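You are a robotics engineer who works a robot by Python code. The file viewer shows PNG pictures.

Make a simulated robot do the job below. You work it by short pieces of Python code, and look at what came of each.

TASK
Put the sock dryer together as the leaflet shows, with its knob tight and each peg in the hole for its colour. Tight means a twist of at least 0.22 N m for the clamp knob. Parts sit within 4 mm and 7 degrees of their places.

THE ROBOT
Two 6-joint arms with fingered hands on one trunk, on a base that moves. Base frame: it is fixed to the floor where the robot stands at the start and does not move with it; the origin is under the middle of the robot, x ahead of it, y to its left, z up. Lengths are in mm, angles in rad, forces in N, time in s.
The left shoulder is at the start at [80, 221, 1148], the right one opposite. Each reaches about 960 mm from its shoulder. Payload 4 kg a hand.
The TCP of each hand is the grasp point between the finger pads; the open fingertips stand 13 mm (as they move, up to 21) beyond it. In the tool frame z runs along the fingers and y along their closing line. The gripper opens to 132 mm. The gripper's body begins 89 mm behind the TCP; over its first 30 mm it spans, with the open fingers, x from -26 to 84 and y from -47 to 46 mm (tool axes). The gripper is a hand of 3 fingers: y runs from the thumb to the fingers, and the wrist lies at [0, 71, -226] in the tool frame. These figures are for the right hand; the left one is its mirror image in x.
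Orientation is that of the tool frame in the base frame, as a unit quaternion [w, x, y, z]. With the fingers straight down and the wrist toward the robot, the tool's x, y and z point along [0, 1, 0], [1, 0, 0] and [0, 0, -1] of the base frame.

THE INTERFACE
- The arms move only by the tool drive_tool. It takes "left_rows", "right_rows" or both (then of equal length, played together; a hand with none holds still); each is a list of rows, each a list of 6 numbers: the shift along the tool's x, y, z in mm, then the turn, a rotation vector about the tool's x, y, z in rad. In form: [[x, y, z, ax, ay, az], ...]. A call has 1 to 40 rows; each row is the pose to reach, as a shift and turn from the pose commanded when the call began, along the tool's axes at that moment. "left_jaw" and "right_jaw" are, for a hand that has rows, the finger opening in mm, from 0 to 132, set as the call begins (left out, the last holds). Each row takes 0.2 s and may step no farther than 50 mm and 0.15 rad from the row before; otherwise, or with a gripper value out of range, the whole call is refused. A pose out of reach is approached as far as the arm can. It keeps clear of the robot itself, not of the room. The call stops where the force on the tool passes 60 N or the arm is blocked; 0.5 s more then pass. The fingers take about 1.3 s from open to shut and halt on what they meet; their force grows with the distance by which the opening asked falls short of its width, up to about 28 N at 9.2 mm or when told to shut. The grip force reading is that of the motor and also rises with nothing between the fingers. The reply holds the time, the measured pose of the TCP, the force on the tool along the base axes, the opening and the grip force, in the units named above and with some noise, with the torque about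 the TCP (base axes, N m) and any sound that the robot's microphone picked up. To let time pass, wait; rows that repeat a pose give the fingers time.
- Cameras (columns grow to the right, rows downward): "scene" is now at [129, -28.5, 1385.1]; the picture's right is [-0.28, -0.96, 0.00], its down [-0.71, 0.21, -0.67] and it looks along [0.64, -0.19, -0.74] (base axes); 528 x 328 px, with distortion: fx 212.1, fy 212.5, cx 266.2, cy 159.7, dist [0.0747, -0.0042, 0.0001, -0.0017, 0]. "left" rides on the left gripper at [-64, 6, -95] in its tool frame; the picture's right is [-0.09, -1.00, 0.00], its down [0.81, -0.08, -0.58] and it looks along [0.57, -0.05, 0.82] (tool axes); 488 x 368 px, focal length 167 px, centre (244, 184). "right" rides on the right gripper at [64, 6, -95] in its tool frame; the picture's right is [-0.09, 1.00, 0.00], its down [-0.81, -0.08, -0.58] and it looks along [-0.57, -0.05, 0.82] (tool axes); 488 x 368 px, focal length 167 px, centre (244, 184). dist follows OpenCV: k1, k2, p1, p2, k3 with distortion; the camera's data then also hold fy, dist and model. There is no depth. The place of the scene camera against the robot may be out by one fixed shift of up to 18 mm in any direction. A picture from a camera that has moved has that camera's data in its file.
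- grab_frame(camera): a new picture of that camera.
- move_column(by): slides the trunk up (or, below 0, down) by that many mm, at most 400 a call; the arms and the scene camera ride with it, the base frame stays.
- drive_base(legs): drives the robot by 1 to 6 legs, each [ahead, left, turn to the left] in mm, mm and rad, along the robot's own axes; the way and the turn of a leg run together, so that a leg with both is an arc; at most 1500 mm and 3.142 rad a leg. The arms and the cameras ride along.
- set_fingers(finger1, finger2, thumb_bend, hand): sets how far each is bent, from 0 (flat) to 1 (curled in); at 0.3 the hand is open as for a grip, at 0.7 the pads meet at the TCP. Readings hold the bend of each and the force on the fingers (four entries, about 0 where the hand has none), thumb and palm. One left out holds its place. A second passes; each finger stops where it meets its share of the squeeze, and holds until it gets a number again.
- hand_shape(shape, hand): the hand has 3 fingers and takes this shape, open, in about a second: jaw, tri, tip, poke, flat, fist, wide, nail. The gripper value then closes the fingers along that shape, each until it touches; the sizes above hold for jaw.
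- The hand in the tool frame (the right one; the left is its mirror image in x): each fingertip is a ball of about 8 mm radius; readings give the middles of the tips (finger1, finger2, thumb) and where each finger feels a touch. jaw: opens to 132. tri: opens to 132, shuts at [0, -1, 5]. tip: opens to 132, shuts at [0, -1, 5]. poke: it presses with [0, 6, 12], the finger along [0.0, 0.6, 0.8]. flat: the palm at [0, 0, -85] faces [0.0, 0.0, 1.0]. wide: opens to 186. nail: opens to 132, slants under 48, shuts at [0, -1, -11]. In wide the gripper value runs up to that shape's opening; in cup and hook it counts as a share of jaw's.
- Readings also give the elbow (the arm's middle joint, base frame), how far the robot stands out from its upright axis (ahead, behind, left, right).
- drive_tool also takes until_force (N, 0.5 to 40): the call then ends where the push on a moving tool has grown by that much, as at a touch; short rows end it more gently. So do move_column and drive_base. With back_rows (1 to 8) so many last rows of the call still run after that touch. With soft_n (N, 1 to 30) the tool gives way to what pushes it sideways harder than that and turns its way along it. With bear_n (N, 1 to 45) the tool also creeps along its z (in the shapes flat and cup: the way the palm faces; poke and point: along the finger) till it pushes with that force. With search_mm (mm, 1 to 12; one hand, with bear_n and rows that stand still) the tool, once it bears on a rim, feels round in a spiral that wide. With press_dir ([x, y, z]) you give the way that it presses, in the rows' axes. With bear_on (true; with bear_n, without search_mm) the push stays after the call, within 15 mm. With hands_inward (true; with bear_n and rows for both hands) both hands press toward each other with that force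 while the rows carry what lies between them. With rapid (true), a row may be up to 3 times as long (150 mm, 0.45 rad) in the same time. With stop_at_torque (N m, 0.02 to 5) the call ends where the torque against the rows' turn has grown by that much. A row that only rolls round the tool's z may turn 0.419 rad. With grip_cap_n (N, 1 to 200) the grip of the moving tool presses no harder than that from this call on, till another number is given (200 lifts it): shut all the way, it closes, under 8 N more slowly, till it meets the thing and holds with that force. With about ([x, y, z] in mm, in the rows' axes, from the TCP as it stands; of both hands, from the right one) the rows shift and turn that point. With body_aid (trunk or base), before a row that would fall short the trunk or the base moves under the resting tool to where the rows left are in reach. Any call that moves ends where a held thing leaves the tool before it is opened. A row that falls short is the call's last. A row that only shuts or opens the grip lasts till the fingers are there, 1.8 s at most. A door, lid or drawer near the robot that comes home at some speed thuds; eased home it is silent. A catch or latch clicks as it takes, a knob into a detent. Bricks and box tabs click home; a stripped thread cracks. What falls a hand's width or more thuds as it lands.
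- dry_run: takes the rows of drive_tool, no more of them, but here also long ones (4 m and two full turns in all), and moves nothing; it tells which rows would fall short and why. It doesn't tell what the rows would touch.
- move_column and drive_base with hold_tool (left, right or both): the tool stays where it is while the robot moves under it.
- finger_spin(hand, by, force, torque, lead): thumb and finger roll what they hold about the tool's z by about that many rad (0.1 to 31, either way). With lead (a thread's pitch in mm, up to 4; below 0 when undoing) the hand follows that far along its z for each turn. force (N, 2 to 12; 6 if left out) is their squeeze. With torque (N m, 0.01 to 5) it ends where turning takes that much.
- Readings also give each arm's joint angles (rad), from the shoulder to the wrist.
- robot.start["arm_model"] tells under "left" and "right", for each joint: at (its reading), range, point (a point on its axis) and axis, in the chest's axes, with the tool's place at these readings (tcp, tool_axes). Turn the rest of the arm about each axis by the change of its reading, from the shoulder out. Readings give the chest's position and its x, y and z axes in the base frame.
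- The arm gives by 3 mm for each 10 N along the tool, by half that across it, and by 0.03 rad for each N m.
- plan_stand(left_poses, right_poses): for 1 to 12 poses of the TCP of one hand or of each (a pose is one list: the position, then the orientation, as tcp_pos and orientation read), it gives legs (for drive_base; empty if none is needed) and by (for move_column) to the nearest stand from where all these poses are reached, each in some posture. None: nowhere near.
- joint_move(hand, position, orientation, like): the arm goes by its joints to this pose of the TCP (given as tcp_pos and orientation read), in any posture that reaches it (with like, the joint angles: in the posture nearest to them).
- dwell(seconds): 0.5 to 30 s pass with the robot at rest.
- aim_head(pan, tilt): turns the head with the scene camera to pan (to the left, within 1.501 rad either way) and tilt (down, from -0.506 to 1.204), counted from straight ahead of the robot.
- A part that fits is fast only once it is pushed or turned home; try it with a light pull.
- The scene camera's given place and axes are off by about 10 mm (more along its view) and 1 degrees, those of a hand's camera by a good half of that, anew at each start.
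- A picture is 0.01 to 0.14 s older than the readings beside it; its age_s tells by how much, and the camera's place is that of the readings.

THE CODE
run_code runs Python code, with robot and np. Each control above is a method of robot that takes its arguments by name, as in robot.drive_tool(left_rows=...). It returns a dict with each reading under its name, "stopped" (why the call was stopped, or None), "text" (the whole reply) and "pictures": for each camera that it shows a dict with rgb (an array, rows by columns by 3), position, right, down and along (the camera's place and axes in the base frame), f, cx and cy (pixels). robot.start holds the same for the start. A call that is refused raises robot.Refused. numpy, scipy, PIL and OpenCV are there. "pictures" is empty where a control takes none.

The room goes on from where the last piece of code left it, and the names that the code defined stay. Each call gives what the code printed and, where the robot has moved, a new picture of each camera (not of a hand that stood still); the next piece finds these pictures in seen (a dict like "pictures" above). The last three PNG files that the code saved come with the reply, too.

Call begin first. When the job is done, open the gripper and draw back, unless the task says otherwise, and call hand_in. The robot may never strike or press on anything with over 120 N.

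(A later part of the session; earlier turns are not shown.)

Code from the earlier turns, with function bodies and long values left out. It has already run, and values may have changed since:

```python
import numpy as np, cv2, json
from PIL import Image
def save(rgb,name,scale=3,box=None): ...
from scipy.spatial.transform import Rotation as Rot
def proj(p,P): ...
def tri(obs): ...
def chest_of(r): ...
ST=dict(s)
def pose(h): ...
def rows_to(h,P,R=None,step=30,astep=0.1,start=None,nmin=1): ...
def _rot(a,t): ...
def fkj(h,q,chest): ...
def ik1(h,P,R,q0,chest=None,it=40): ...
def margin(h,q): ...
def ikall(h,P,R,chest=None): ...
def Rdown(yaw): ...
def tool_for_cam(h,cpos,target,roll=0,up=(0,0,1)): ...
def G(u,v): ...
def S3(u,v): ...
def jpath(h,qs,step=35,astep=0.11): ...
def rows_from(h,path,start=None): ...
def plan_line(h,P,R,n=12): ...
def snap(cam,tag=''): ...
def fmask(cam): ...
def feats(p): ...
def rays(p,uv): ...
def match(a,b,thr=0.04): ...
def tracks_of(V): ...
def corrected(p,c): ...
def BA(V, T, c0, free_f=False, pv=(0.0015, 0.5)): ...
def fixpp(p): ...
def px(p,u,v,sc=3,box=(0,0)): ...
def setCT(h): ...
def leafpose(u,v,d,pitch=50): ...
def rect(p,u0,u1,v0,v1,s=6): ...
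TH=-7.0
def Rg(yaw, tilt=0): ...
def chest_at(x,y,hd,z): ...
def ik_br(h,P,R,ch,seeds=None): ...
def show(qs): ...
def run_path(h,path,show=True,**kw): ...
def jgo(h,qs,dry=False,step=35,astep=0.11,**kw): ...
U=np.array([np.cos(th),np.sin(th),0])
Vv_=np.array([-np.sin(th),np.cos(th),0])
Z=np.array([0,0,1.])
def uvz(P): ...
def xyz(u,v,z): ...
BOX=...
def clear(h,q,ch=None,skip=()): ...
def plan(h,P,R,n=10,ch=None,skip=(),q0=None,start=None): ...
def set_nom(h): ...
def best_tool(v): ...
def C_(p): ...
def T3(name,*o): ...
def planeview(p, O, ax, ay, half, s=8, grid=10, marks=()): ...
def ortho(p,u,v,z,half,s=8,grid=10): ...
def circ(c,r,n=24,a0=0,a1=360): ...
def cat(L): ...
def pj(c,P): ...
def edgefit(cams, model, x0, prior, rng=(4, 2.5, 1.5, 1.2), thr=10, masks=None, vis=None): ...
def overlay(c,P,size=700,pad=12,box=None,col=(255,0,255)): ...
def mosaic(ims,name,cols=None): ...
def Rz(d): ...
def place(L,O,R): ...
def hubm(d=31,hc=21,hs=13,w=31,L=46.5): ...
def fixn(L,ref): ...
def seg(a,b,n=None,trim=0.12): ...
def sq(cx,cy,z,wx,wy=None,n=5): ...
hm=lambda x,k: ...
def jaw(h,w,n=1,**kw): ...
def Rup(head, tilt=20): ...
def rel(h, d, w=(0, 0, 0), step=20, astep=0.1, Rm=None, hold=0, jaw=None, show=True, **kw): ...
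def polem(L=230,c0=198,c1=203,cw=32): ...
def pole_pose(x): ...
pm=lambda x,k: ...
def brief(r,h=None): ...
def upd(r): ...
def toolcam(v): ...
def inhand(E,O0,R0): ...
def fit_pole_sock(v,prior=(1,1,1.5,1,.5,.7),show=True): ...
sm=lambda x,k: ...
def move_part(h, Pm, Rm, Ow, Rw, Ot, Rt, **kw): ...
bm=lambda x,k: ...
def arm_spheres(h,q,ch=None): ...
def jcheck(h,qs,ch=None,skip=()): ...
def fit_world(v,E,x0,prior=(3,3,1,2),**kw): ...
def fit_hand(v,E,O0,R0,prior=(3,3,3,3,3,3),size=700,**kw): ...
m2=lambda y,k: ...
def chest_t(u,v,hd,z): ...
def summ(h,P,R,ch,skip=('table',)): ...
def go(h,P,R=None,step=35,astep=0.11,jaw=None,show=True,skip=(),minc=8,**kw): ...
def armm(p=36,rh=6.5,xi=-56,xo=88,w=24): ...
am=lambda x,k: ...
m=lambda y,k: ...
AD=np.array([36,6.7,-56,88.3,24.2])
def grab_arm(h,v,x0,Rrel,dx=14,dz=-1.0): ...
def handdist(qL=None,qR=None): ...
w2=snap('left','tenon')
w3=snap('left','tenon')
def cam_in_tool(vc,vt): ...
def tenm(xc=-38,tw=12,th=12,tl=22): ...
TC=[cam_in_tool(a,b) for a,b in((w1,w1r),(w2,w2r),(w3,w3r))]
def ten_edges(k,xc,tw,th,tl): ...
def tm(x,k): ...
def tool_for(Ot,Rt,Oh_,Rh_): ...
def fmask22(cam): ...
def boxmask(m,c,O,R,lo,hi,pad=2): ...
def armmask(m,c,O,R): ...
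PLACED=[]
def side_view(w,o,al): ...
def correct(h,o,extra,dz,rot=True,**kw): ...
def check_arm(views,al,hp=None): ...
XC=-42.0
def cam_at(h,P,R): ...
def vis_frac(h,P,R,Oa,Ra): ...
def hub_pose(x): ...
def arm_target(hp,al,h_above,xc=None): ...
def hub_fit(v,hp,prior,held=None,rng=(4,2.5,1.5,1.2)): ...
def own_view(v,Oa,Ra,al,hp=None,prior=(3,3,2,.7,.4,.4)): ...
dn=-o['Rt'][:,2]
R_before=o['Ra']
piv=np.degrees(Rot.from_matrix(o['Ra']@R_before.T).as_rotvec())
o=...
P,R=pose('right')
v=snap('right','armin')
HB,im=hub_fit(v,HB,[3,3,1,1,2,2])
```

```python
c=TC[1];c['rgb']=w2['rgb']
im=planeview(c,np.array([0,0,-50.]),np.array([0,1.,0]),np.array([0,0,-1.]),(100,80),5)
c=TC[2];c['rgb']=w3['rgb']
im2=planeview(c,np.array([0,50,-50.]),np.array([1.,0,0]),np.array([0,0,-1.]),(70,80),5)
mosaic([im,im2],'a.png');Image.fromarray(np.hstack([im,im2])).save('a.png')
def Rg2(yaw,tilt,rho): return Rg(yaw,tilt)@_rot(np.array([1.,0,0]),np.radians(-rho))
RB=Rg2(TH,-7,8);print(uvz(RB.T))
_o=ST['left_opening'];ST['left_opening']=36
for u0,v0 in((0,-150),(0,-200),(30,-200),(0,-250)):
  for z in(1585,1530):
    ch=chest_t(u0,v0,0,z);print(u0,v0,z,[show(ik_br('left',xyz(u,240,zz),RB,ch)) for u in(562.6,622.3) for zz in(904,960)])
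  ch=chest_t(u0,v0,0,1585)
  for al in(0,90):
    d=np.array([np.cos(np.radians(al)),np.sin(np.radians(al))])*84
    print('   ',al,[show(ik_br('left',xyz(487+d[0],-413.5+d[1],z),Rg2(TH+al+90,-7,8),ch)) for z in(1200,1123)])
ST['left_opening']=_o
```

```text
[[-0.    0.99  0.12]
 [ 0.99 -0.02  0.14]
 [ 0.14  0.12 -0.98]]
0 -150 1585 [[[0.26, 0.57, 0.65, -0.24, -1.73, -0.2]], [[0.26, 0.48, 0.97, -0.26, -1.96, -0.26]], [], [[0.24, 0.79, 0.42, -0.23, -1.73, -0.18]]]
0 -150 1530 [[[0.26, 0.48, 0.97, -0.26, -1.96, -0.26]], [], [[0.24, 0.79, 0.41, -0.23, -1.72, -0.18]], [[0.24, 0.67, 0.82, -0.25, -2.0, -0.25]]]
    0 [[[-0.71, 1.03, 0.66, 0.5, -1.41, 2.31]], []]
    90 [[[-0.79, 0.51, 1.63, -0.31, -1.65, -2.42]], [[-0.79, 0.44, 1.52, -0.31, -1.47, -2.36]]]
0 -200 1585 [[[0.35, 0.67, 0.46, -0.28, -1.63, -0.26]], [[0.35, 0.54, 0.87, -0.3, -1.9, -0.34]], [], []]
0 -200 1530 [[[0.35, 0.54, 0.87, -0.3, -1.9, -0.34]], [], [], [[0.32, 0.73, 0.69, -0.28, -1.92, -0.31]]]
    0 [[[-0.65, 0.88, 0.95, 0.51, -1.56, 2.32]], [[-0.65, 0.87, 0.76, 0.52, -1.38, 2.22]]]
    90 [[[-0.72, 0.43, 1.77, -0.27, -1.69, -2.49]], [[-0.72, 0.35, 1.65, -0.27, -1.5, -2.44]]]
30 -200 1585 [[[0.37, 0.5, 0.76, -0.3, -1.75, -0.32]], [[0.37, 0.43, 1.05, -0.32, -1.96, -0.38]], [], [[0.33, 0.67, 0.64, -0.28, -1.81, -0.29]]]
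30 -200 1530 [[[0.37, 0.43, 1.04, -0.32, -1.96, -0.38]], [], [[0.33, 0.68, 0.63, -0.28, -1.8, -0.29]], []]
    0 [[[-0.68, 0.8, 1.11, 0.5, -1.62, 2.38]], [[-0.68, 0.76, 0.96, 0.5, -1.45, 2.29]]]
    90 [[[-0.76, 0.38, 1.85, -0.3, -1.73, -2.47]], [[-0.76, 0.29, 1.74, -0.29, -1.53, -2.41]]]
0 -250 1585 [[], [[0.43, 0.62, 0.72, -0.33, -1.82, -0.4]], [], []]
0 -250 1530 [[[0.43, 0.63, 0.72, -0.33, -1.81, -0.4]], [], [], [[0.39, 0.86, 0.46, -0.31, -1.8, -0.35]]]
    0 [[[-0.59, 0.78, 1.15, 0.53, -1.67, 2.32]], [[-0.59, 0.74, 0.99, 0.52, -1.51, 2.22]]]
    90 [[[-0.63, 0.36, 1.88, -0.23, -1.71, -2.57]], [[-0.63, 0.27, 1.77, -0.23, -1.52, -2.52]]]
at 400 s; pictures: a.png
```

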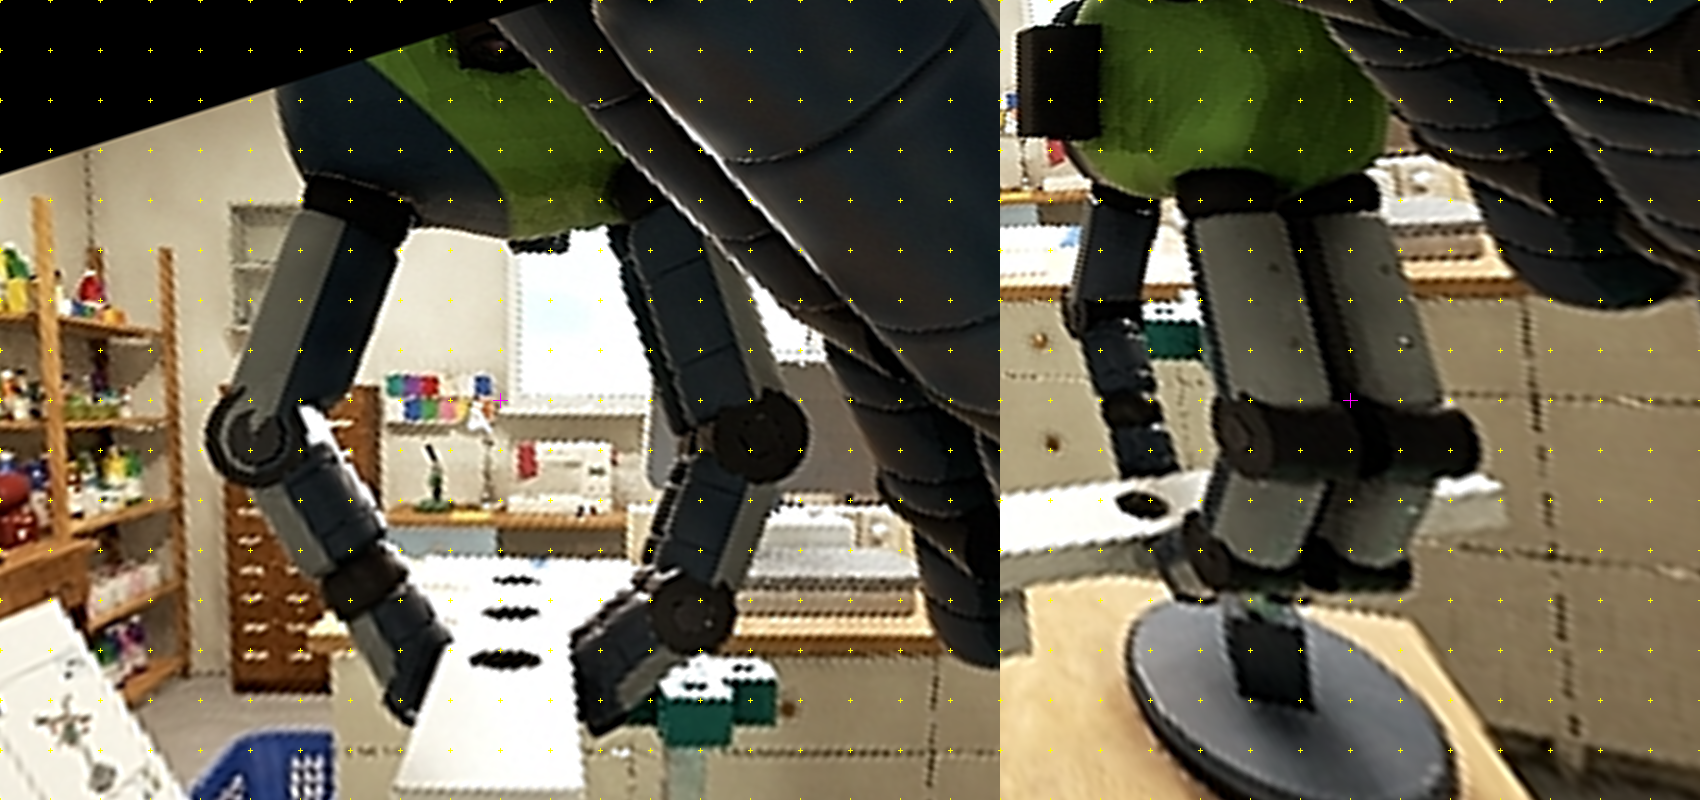

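```python
P,R=pose('right');go('right',P+Z*40,R,show=False)
RPARK=[1.35,0.25,2.2,0.4,-1.7,2.7]
print(jcheck('right',[RPARK]));jgo('right',[RPARK])
ch=chest_t(25,-200,0,1583);print(clear('right',np.array(ST['right_joint angles']),ch),[ (n,uvz(c).round(0).tolist()) for c,r_,n in arm_spheres('right',np.array(ST['right_joint angles']),ch) if n in('elbow','tip','wrist')])
r=upd(robot.aim_head(pan=-0.9,tilt=0.95));gs=robot.grab_frame(camera='scene')['pictures']['scene'];save(gs['rgb'],'a.png',2)
```

```text
{'pole': (102, 'tip'), 'stud': (86, 'tip'), 'arm180': (96, 'tip'), 'arm270': (91, 'tip')}
n 8 min [ 224. -665. 1240.] max [ 405. -528. 1250.] end [ 224. -665. 1250.]
r t 403.7 uvz [302.2, -633.7, 1248.8] F [0.2, -0.2, 0.2] T [-0.01, 0.02, 0.01] open 42.4 gf 0.2 ff [0.0, 0.0, 0.0, 0.0, 0.1, 0.1] J [1.36, 0.26, 2.19, 0.4, -1.71, 2.7]
{'table': (375, 'elbow'), 'pegs': (578, 'elbow'), 'wall': (694, 'upper'), 'switch': (857, 'upper'), 'base': (339, 'elbow'), 'pole': (269, 'elbow'), 'stud': (311, 'elbow'), 'hooks': (636, 'upper'), 'arm180': (175, 'elbow'), 'arm270': (282, 'elbow'), 'leaf': (624, 'elbow')} [('elbow', [132.0, -549.0, 1230.0]), ('wrist', [184.0, -792.0, 1468.0]), ('wrist', [220.0, -828.0, 1420.0]), ('tip', [224.0, -847.0, 1245.0]), ('tip', [268.0, -885.0, 1252.0])]
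at 405 s; pictures: scene, right, a.png
```

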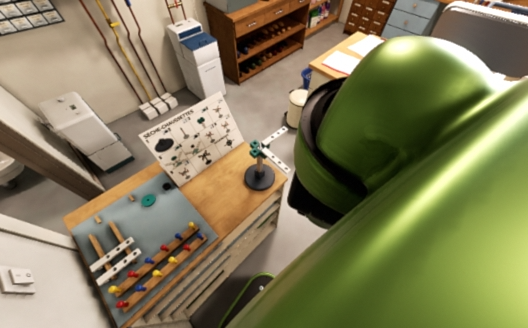

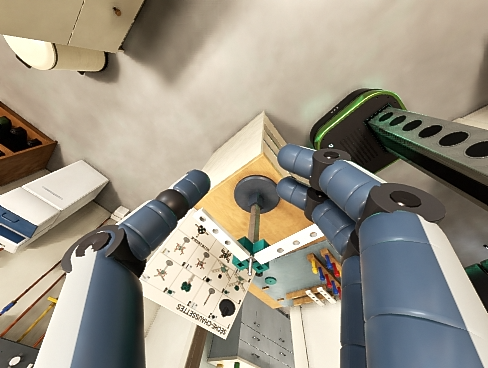

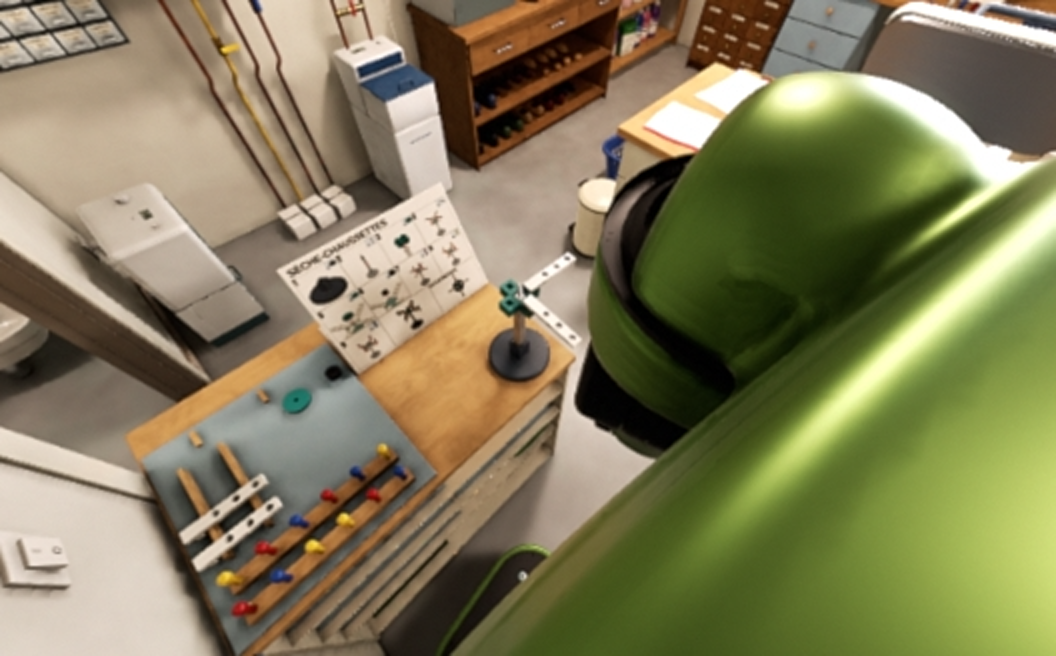

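```python
d=-200*Vv_
r=upd(robot.drive_base(legs=[[float(d[0]),float(d[1]),0],[0,0,float(np.radians(-7))],[25,0,0]]));brief(r)
print(r['robot x, y, heading'],uvz(r['chest position']),r['chest axes'])
r=upd(robot.aim_head(pan=0,tilt=0.95))
```

```text
l t 408.6 uvz [299.6, -18.3, 1051.8] F [-1.5, 1.1, -0.1] T [0.0, 0.03, -0.04] open 131.8 gf 0.0 ff [0.0, 0.0, 0.1, 0.0, 0.1, 0.0] J [-0.25, -0.95, 2.34, 0.06, -1.08, 0.22]
r t 408.6 uvz [249.0, -866.2, 1249.8] F [-0.5, -1.0, 0.7] T [0.0, 0.01, 0.03] open 42.4 gf 0.0 ff [0.0, 0.0, 0.1, 0.1, 0.1, 0.0] J [1.36, 0.25, 2.19, 0.41, -1.71, 2.7]
[2.0, -200.5, -0.119] [  24.86 -201.67 1579.5 ] [[0.9927, -0.1207, -0.0005], [0.1207, 0.9927, 0.001], [0.0004, -0.001, 1.0]]
at 410 s; pictures: scene, right, left
```

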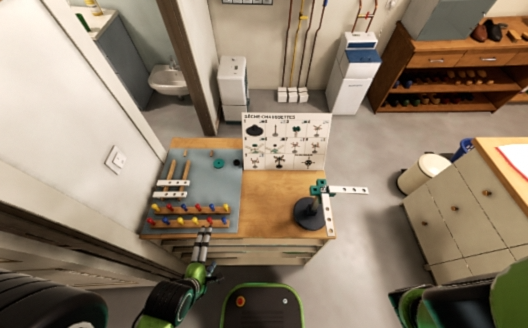

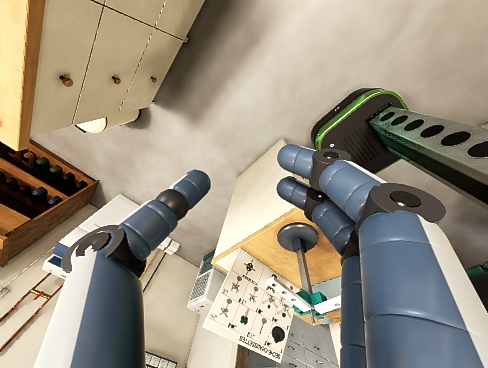

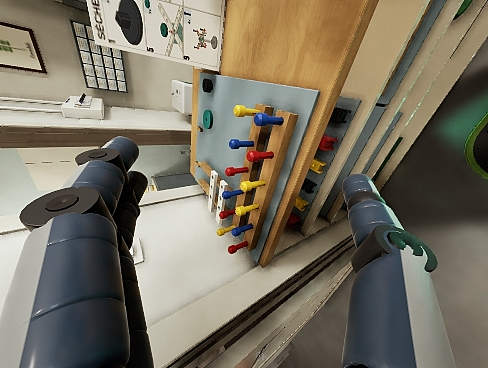

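```python
jaw('left',38)
qt=ik_br('left',xyz(622.5,232,975),RB,chest_of(ST))[0];print(qt)
way=[[0.0,-0.2,1.95,-0.1,-1.6,0],[0.25,0.45,1.15,-0.2,-1.8,-0.2],qt]
print(jcheck('left',way));jgo('left',way)
v=snap('left','arm2');save(v['rgb'],'a.png',2)
xx,im=fit_world(v,armm(*AD),[622.5,249,905,-90],prior=(5,5,3,2),rng=(7,4,2.5,1.5));mosaic([im],'b.png')
```

```text
[ 0.32  0.65  0.    0.73 -0.28 -1.89 -0.3 ]
{'table': (85, 'tip'), 'pegs': (27, 'tip'), 'wall': (57, 'palm'), 'switch': (40, 'palm')}
n 17 min [326. -57. 975.] max [ 681.  154. 1037.] end [646. 154. 975.]
l t 418.0 uvz [621.8, 232.9, 974.0] F [-1.2, -0.4, 0.0] T [0.02, 0.04, 0.0] open 37.7 gf 0.0 ff [0.0, 0.0, 0.0, 0.0, 0.0, 0.0] J [0.32, 0.64, 0.76, -0.28, -1.9, -0.31]
[623.66 250.18 904.   -90.1 ] {'n': 179, 'tot': 180, 'rms': 0.16, 'sd': [0.06, 0.07, 0.22, 0.07]}
at 418 s; pictures: scene, left, a.png, b.png
```

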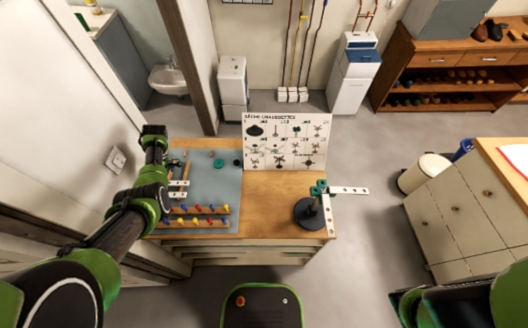

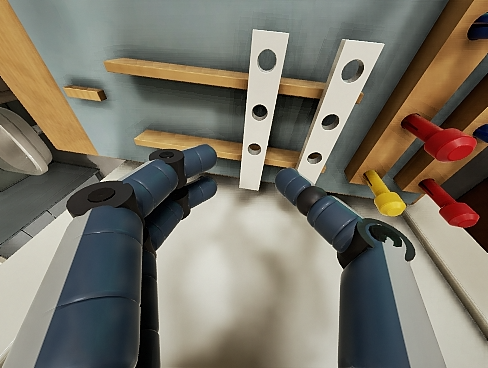

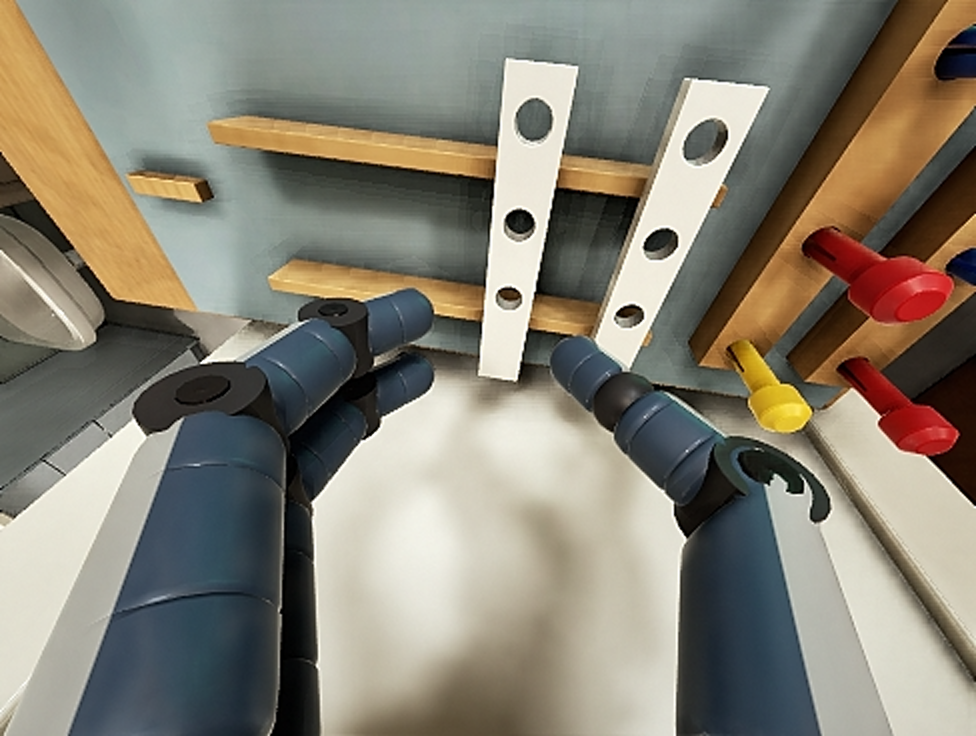

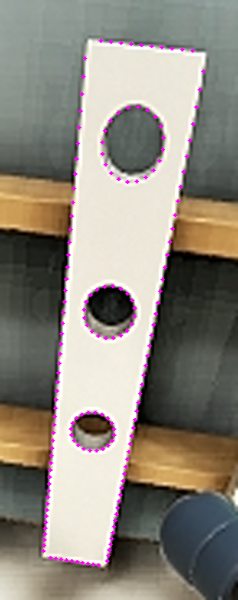

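```python
RB=Rg2(TH,-4,4)
for z in(1540,1520,1500):
    ch=chest_t(25,-201.7,0,z);print(z,[show(ik_br('left',xyz(623.6,236,zz),RB,ch)) for zz in(904,925)])
for z in(1583,1560,1540):
    ch=chest_t(25,-201.7,0,z);print(z,[show(ik_br('left',xyz(563.6,241,zz),RB,ch)) for zz in(904,925)])
```

```text
1540 [[], [[0.34, 0.89, 0.24, -0.25, -1.72, -0.27], [0.34, 0.92, 0.19, -0.25, -1.69, -0.27]]]
1520 [[], [[0.34, 0.76, 0.55, -0.26, -1.89, -0.32]]]
1500 [[[0.34, 0.77, 0.54, -0.26, -1.89, -0.32]], [[0.34, 0.72, 0.69, -0.27, -1.99, -0.35]]]
1583 [[[0.38, 0.66, 0.49, -0.28, -1.72, -0.32]], [[0.38, 0.59, 0.68, -0.28, -1.84, -0.35]]]
1560 [[[0.38, 0.58, 0.7, -0.29, -1.85, -0.36]], [[0.38, 0.54, 0.83, -0.29, -1.93, -0.38]]]
1540 [[[0.38, 0.55, 0.82, -0.29, -1.93, -0.38]], [[0.38, 0.52, 0.93, -0.3, -2.01, -0.41]]]
at 418 s; pictures: none, as the robot has not moved
```

```python
def arm_grip_target(xx,Rrel,dx,dz):
    Ra_=Rz(TH+xx[3]);tgt=xyz(*xx[:3])+Ra_@[dx,0,dz];Rt=Rz(xx[3]+90)@Rrel;return tgt,Rt,Rt.T@(xyz(*xx[:3])-tgt),Rt.T@Ra_
tgt,Rt,Oa,Ra=arm_grip_target(xx,RB,14,-0.7);Pm,Rm=best_tool(v)
print(plan('left',tgt+Z*77,Rt))
r=rel('left',tgt+Z*77-Pm,Rot.from_matrix(Rt@Rm.T).as_rotvec(),Rm=Rm)
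r=upd(robot.move_column(by=-59,until_force=4));brief(r,'left')
v=snap('left','arm2');xx,im=fit_world(v,armm(*AD),xx);Pm,Rm=best_tool(v);tgt,Rt,Oa,Ra=arm_grip_target(xx,RB,14,-0.7)
print('d',uvz(tgt-Pm),np.degrees(Rot.from_matrix(Rt@Rm.T).as_rotvec()))
```

```text
(True, 0.11, [0.33, 0.76, 0.0, 0.56, -0.26, -1.89, -0.32], {'table': (85, 'tip'), 'pegs': (65, 'knuckle'), 'wall': (47, 'palm'), 'switch': (30, 'palm')})
l t 419.3 uvz [623.5, 236.6, 980.9] F [-0.6, 0.6, -0.5] T [-0.03, 0.02, 0.01] open 37.7 gf 0.1 ff [0.1, 0.0, 0.1, 0.0, 0.0, 0.1] J [0.34, 0.74, 0.6, -0.26, -1.91, -0.33]
l t 423.4 uvz [622.9, 237.0, 923.5] F [0.2, -0.5, 0.6] T [0.01, -0.01, 0.0] open 37.7 gf 0.0 ff [0.0, 0.1, 0.1, 0.0, 0.0, 0.0] J [0.34, 0.74, 0.59, -0.26, -1.9, -0.32]
[623.98 250.18 904.98 -90.02] {'n': 177, 'tot': 180, 'rms': 0.18, 'sd': [0.05, 0.05, 0.13, 0.05]}
d [  0.51  -0.62 -18.78] [-0.17  0.38 -0.15]
at 424 s; pictures: scene, right, left
```

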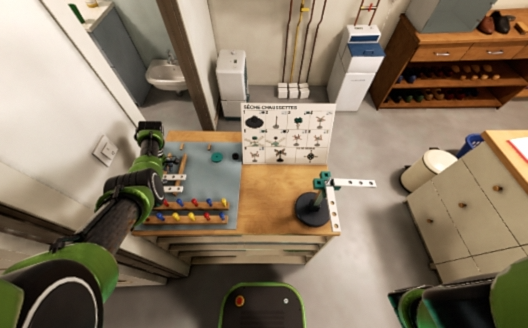

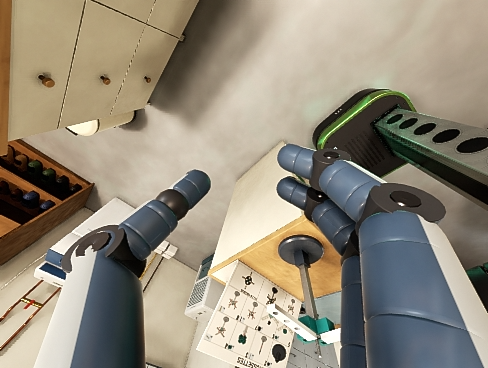

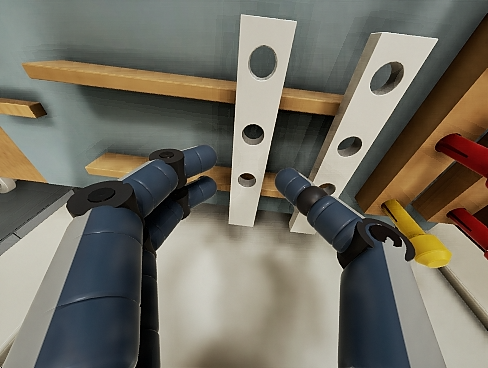

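```python
r=rel('left',(tgt-Pm)*[1,1,0],Rm=Rm,show=False)
r=upd(robot.move_column(by=-18.8,until_force=3));brief(r,'left')
v=snap('left','arm2');O1,R1,im=fit_hand(v,armm(*AD),Oa,Ra);print(Oa)
if not r['stopped'] and np.abs(O1-Oa).max()<1.2:
    r=jaw('left',0,3);brief(r,'left');print(ST.get('left_touch'))
    r=upd(robot.move_column(by=12,until_force=6));r=upd(robot.move_column(by=65));brief(r,'left')
    v=snap('left','armhold');Oa,Ra,im=fit_hand(v,armm(*AD),O1,R1,prior=(3,3,3,6,3,3));print(ST.get('left_touch'))
mosaic([im],'a.png')
```

```text
l t 426.2 uvz [621.7, 235.2, 903.3] F [-0.2, -0.3, 0.6] T [-0.03, 0.0, 0.02] open 37.7 gf 0.0 ff [0.1, 0.0, 0.1, 0.1, 0.0, 0.0] J [0.33, 0.74, 0.59, -0.26, -1.9, -0.32]
inhand [14.73  0.24 -0.04] [0.16 0.02 0.19] {'n': 178, 'tot': 180, 'rms': 0.18, 'sd': [0.04, 0.05, 0.1, 1.14, 0.13, 0.09]}
[14.01 -0.02  0.28]
l t 428.6 uvz [621.7, 235.2, 903.1] F [-0.7, 0.2, 0.2] T [0.02, 0.01, -0.04] open 20.4 gf 27.6 ff [13.5, 13.7, 0.0, 0.0, 27.2, 0.0] J [0.33, 0.74, 0.59, -0.26, -1.9, -0.32]
[[-11.9, 11.7, 4.6], [11.8, 11.5, 5.8], [-0.2, -11.7, 2.7]]
l t 431.6 uvz [623.8, 236.6, 980.5] F [0.8, 0.9, -1.3] T [-0.01, 0.0, 0.02] open 20.4 gf 28.1 ff [14.0, 13.3, 0.0, 0.0, 27.3, 0.0] J [0.33, 0.74, 0.58, -0.26, -1.9, -0.32]
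inhand [14.83  0.83 -0.94] [ 1.42 -0.63 -0.02] {'n': 164, 'tot': 180, 'rms': 0.18, 'sd': [0.04, 0.06, 0.1, 1.21, 0.12, 0.1]}
[[-11.0, 11.4, 5.5], [12.6, 10.8, 5.2], [-0.1, -13.1, 2.5]]
at 432 s; pictures: scene, right, left, a.png
```

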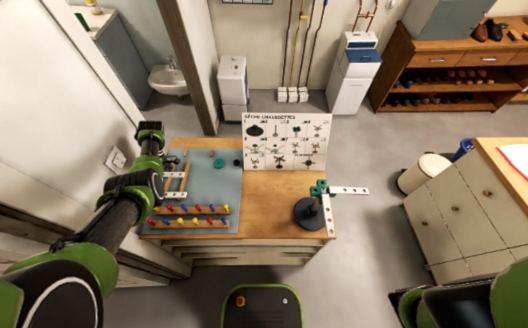

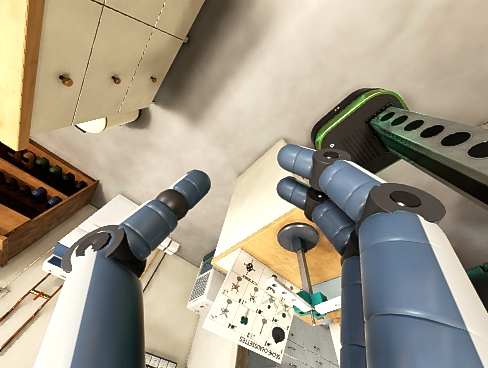

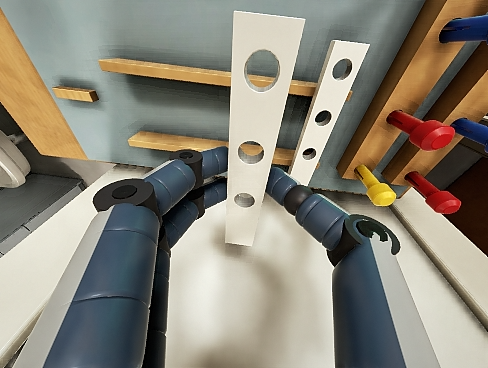

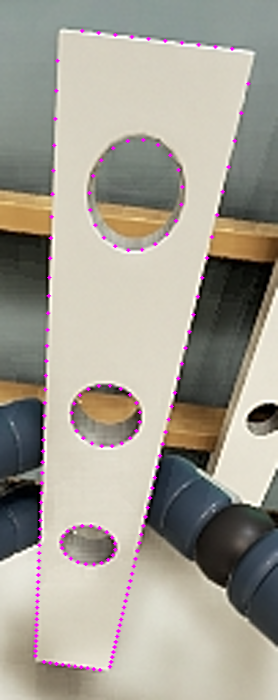

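```python
HELD={'left':None,'right':None}
_as1=arm_spheres
def arm_spheres(h,q,ch=None):
    out=_as1(h,q,ch)
    if HELD[h] is not None:
        P,R=fkj(h,q,ch or chest_of(ST))[:2];out+=[(P+R@p,r_,'held') for p,r_ in HELD[h]]
    return out
def hold_bar(h,Oa,Ra): HELD[h]=[(Oa+Ra@[x_,0,-5],14) for x_ in np.arange(-50,88,20)]+[(Oa+Ra@[XC,0,-24],10)]
hold_bar('left',Oa,Ra)
P,R=tool_for(*arm_target(HB,0,55),Oa,Ra)
for dv in(-100,-70,70,100):
    print(dv,[(du,vis_frac('left',P+U*du+Vv_*dv,R,Oa,Ra)) for du in(0,-40,-70,-100)])
Pv=P-U*90+Vv_*65+Z*10
qt=[q for q in ik_br('left',Pv,R,chest_of(ST)) if q[6]>0][0];print(qt)
way=[[0.1,0.55,1.25,-0.2,-1.85,-0.2],[-0.15,0.6,1.55,0.1,-1.8,1.0],[-0.4,0.6,1.6,0.4,-1.7,2.2],qt]
print(jcheck('left',way));jgo('left',way,dry=True);
```

```text
-100 [(0, 0.04), (-40, 0.47), (-70, 0.54), (-100, 0.57)]
-70 [(0, 0.0), (-40, 0.31), (-70, 0.54), (-100, 0.61)]
70 [(0, 0.15), (-40, 0.36), (-70, 0.54), (-100, 0.58)]
100 [(0, 0.23), (-40, 0.48), (-70, 0.56), (-100, 0.57)]
[-0.73  0.5   0.    1.72  0.43 -1.82  2.51]
{'table': (103, 'held'), 'pegs': (103, 'knuckle'), 'wall': (23, 'held'), 'switch': (49, 'palm'), 'pole': (67, 'held'), 'stud': (47, 'tip'), 'arm180': (63, 'tip'), 'arm270': (77, 'tip'), 'leaf': (113, 'held')}
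n 33 min [ 431. -412.  995.] max [ 787.  139. 1254.] end [ 431. -412. 1212.]
at 432 s; pictures: none, as the robot has not moved
```

```python
jgo('left',way,step=30,astep=0.1)
v=snap('left','hubview');Oa,Ra,im0=fit_hand(v,armm(*AD),Oa,Ra,prior=(3,3,3,4,3,3),thr=6)
HBr=HB.copy();HB,im=hub_fit(v,HB,[5,5,2,2,1,1],(Oa,Ra),rng=(6,4,2.5,1.5));mosaic([im],'a.png')
```

```text
n 37 min [ 431. -412.  993.] max [ 787.  142. 1254.] end [ 431. -412. 1212.]
l t 440.1 uvz [475.2, -353.5, 1214.7] F [0.4, 0.6, -0.9] T [0.03, 0.0, -0.01] open 20.5 gf 28.1 ff [13.2, 14.1, 0.0, 0.1, 27.2, 0.0] J [-0.73, 0.49, 1.74, 0.44, -1.83, 2.52]
inhand [14.87 -0.22 -0.94] [-1.78  0.25 -0.27] {'n': 174, 'tot': 180, 'rms': 0.18, 'sd': [0.04, 0.06, 0.1, 1.15, 0.12, 0.1]}
hub [ 484.04 -415.34 1112.66   -0.      3.09   -2.47] {'n': 90, 'tot': 196, 'rms': 0.23, 'sd': [0.17, 0.23, 0.73, 0.25, 0.72, 0.72]}
at 441 s; pictures: scene, left, a.png
```

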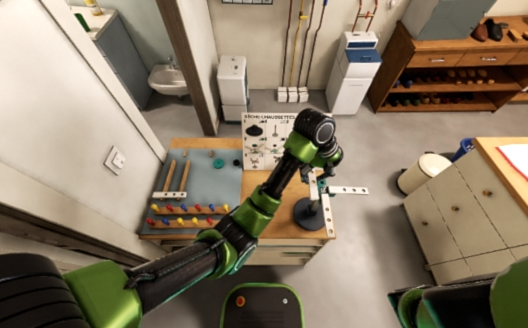

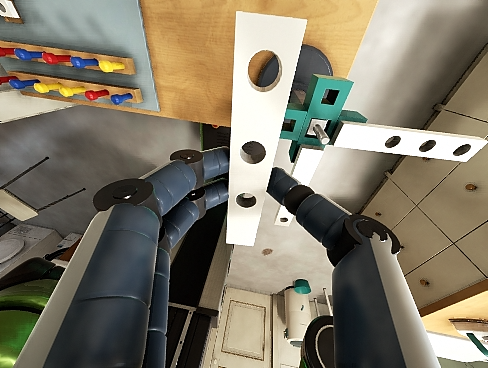

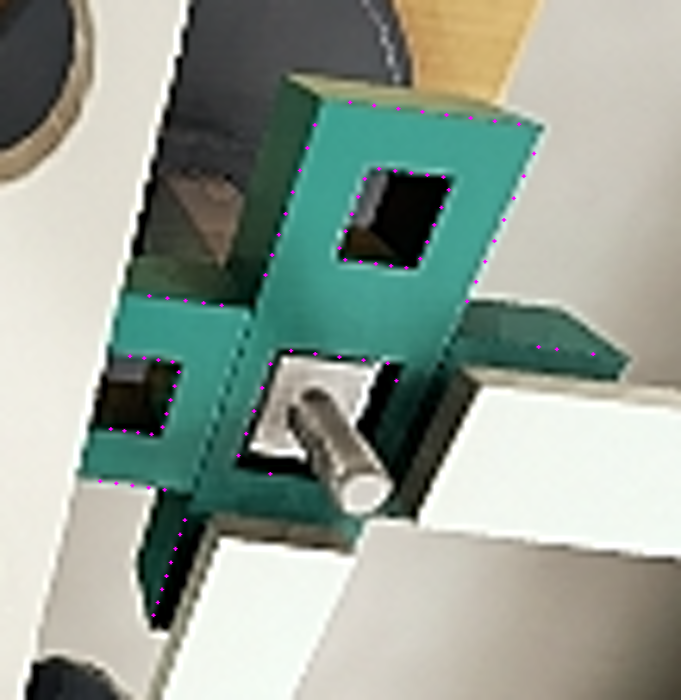

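```python
HB[4]=2.8;HB[5]=-2.5
Pm,Rm=best_tool(v)
r=move_part('left',Pm,Rm,Pm+Rm@Oa,Rm@Ra,*arm_target(HB,0,55),step=20)
r=rel('left',-hub_pose(HB)[1][:,2]*50,step=8,until_force=2.5)
v=snap('left','armhold');o=own_view(v,Oa,Ra,0);mosaic([o['im']],'a.png')
```

```text
l t 442.5 uvz [567.5, -419.8, 1201.3] F [-0.3, 0.3, -0.1] T [0.03, 0.0, 0.0] open 20.5 gf 28.2 ff [13.1, 14.1, 0.1, 0.0, 27.2, 0.0] J [-0.7, 0.75, 1.23, 0.45, -1.6, 2.39]
l t 445.8 uvz [571.4, -417.1, 1152.5] F [0.0, -0.5, 0.2] T [0.0, -0.05, 0.01] open 20.5 gf 28.4 ff [13.1, 14.1, 0.0, 0.0, 27.2, 0.0] J [-0.7, 0.71, 1.16, 0.46, -1.5, 2.33]
inhand [14.84 -0.29 -0.92] [-0.13  0.03 -0.03] {'n': 175, 'tot': 180, 'rms': 0.19, 'sd': [0.04, 0.05, 0.12, 0.81, 0.15, 0.08]}
hub [ 484.68 -415.61 1112.03   -0.      2.83   -2.52] {'n': 34, 'tot': 196, 'rms': 0.15, 'sd': [1.52, 0.4, 1.22, 0.64, 0.39, 0.38]}
tip-hole (out,side,up) [0.17 0.06 6.66] rot [0.03 0.18 0.02]
at 446 s; pictures: scene, left, a.png
```

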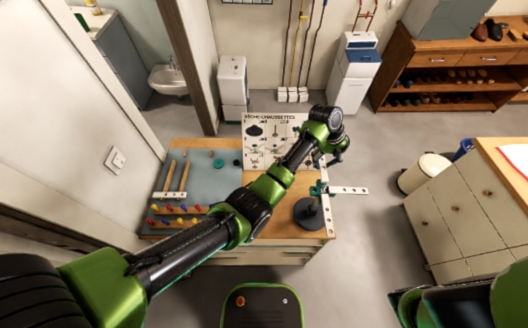

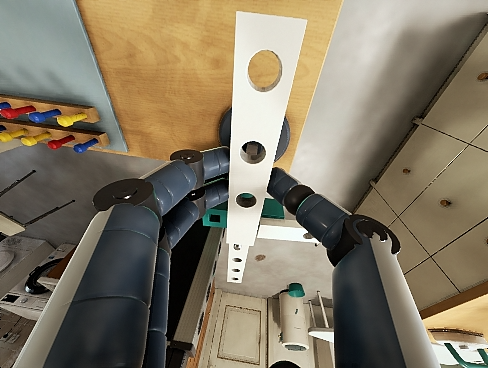

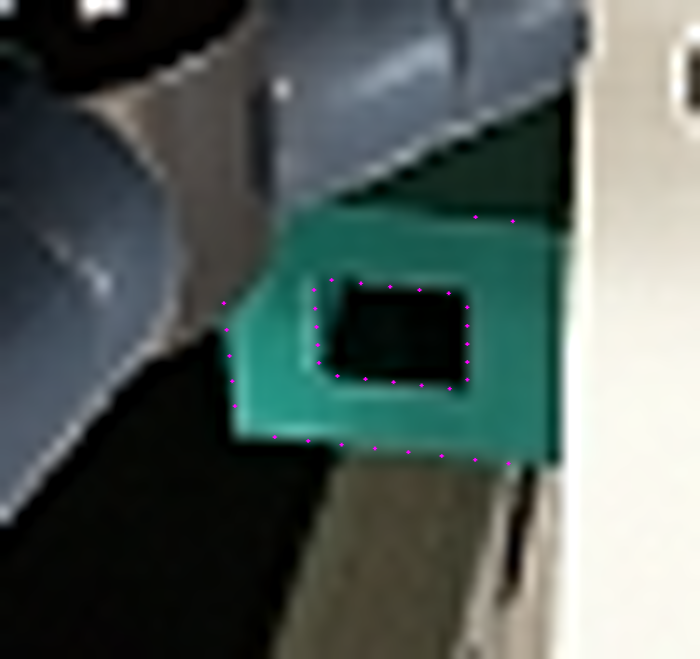

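```python
def push_in(h,o,al,depth,**kw):
    Rb=o['Ra'];r=rel(h,-o['Rt'][:,2]*(o['e'][2]+depth),step=1.2,until_force=2.2)
    v=snap(h,'armhold');print(ST[h+'_mean force']);o=own_view(v,o['Oa'],o['Ra'],al)
    o['piv']=np.degrees(Rot.from_matrix(o['Ra']@Rb.T).as_rotvec());print('pivot',o['piv']);mosaic([o['im']],'a.png');return o
o=push_in('left',o,0,4)
```

```text
l t 448.4 uvz [570.9, -416.2, 1143.0] F [0.0, -0.7, 0.4] T [-0.02, -0.04, 0.01] open 20.5 gf 28.1 ff [13.1, 14.1, 0.0, 0.1, 27.2, 0.0] J [-0.69, 0.71, 1.13, 0.46, -1.48, 2.32]
[0.24, 0.3, -0.7]
inhand [14.83 -0.34 -1.01] [-0.05  0.03 -0.05] {'n': 176, 'tot': 180, 'rms': 0.19, 'sd': [0.04, 0.05, 0.11, 0.78, 0.13, 0.08]}
hub [ 483.26 -415.46 1112.42   -0.08    2.8    -2.61] {'n': 41, 'tot': 196, 'rms': 0.18, 'sd': [1.48, 0.39, 1.1, 0.64, 0.39, 0.36]}
tip-hole (out,side,up) [ 1.09 -0.07 -4.14] rot [0.14 0.28 0.18]
pivot [-0.05  0.03 -0.05]
at 449 s; pictures: scene, left, a.png
```

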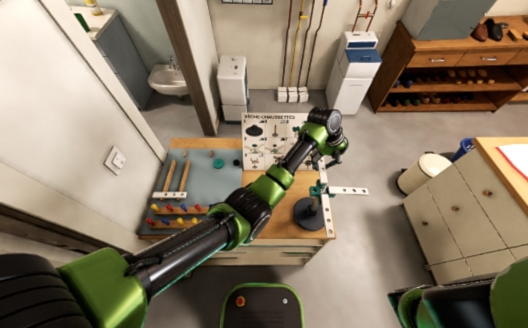

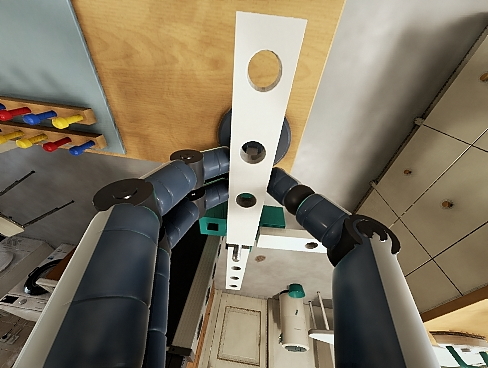

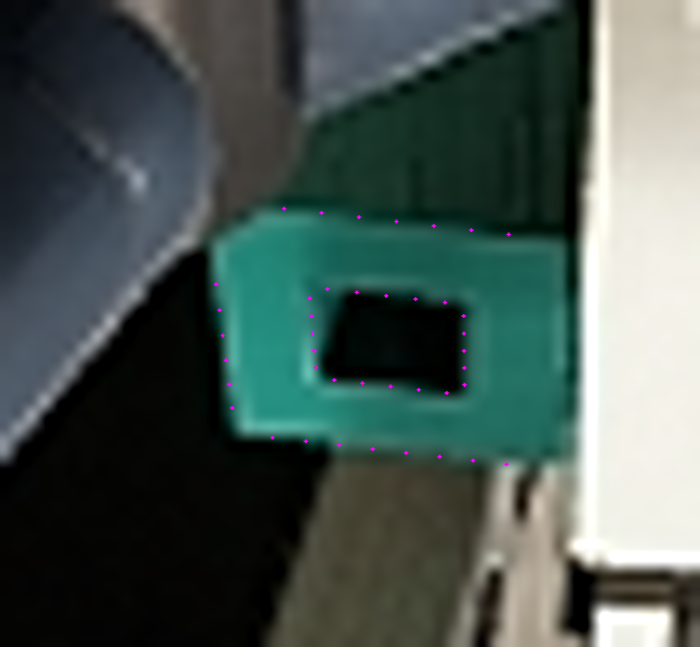

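```python
o=push_in('left',o,0,12)
if np.abs(o['piv']).max()<0.8: o=push_in('left',o,0,22.3)
```

```text
l t 450.7 uvz [571.0, -416.5, 1135.0] F [0.9, -0.6, -1.3] T [0.01, 0.0, 0.01] open 20.3 gf 28.2 ff [12.6, 14.1, 0.1, 0.0, 26.8, 0.0] J [-0.69, 0.7, 1.12, 0.46, -1.46, 2.31]
[-0.39, 0.0, -0.29]
inhand [14.75 -0.25 -1.05] [ 0.06  0.83 -0.06] {'n': 175, 'tot': 180, 'rms': 0.17, 'sd': [0.04, 0.05, 0.1, 0.75, 0.12, 0.07]}
hub [ 483.96 -415.9  1112.89    0.14    2.87   -2.53] {'n': 43, 'tot': 196, 'rms': 0.16, 'sd': [1.47, 0.39, 1.03, 0.62, 0.38, 0.35]}
tip-hole (out,side,up) [ -0.15   0.44 -11.94] rot [0.02 1.09 0.13]
pivot [ 0.06  0.83 -0.06]
at 451 s; pictures: scene, left, a.png
```

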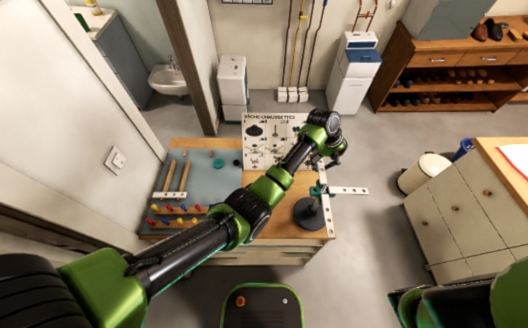

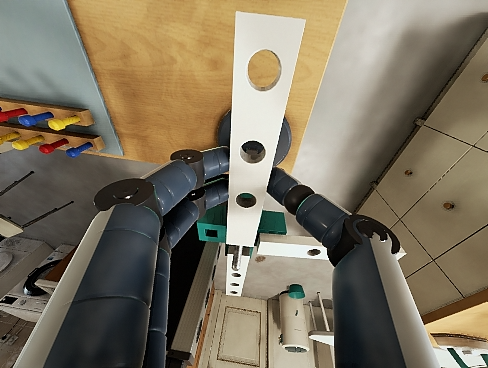

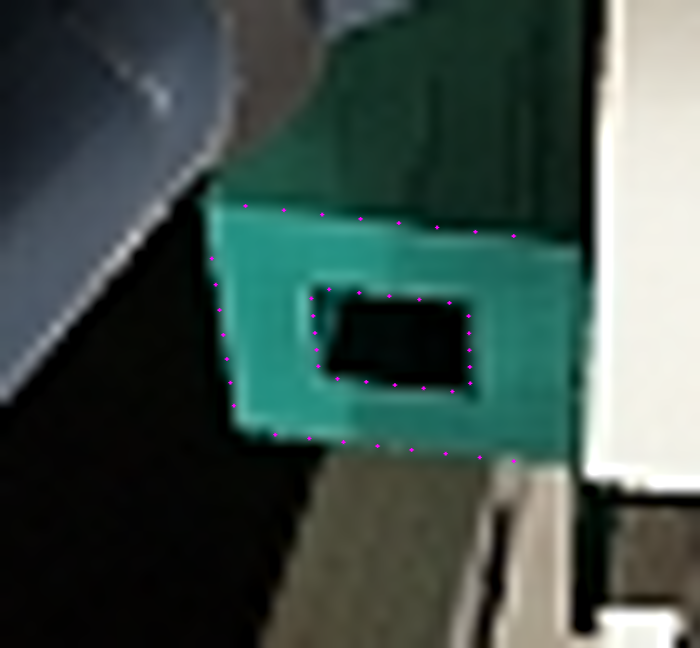

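```python
r=rel('left',-o['Rt'][:,0]*0.4-o['Rt'][:,1]*0.3)
o=push_in('left',o,0,22.3)
```

```text
l t 451.5 uvz [571.0, -416.4, 1134.9] F [0.2, -0.7, -0.2] T [-0.01, 0.0, 0.04] open 20.3 gf 28.0 ff [12.6, 14.2, 0.0, 0.0, 26.8, 0.0] J [-0.69, 0.7, 1.12, 0.46, -1.46, 2.31]
l t 453.8 uvz [570.3, -416.3, 1124.9] F [-0.8, 0.1, -1.1] T [0.01, -0.03, 0.02] open 20.3 gf 27.9 ff [12.6, 14.1, 0.0, 0.1, 26.7, 0.1] J [-0.69, 0.7, 1.1, 0.46, -1.43, 2.29]
[0.19, 0.22, -0.25]
inhand [14.75 -0.24 -1.05] [-0.12 -0.    0.01] {'n': 175, 'tot': 180, 'rms': 0.18, 'sd': [0.04, 0.05, 0.1, 0.76, 0.12, 0.07]}
hub [ 484.5  -416.69 1113.44   -0.07    2.9    -2.45] {'n': 48, 'tot': 196, 'rms': 0.16, 'sd': [1.01, 0.3, 0.72, 0.53, 0.37, 0.34]}
tip-hole (out,side,up) [ -0.55   1.06 -22.15] rot [0.05 0.99 0.28]
pivot [-0.12 -0.    0.01]
at 454 s; pictures: scene, left, a.png
```

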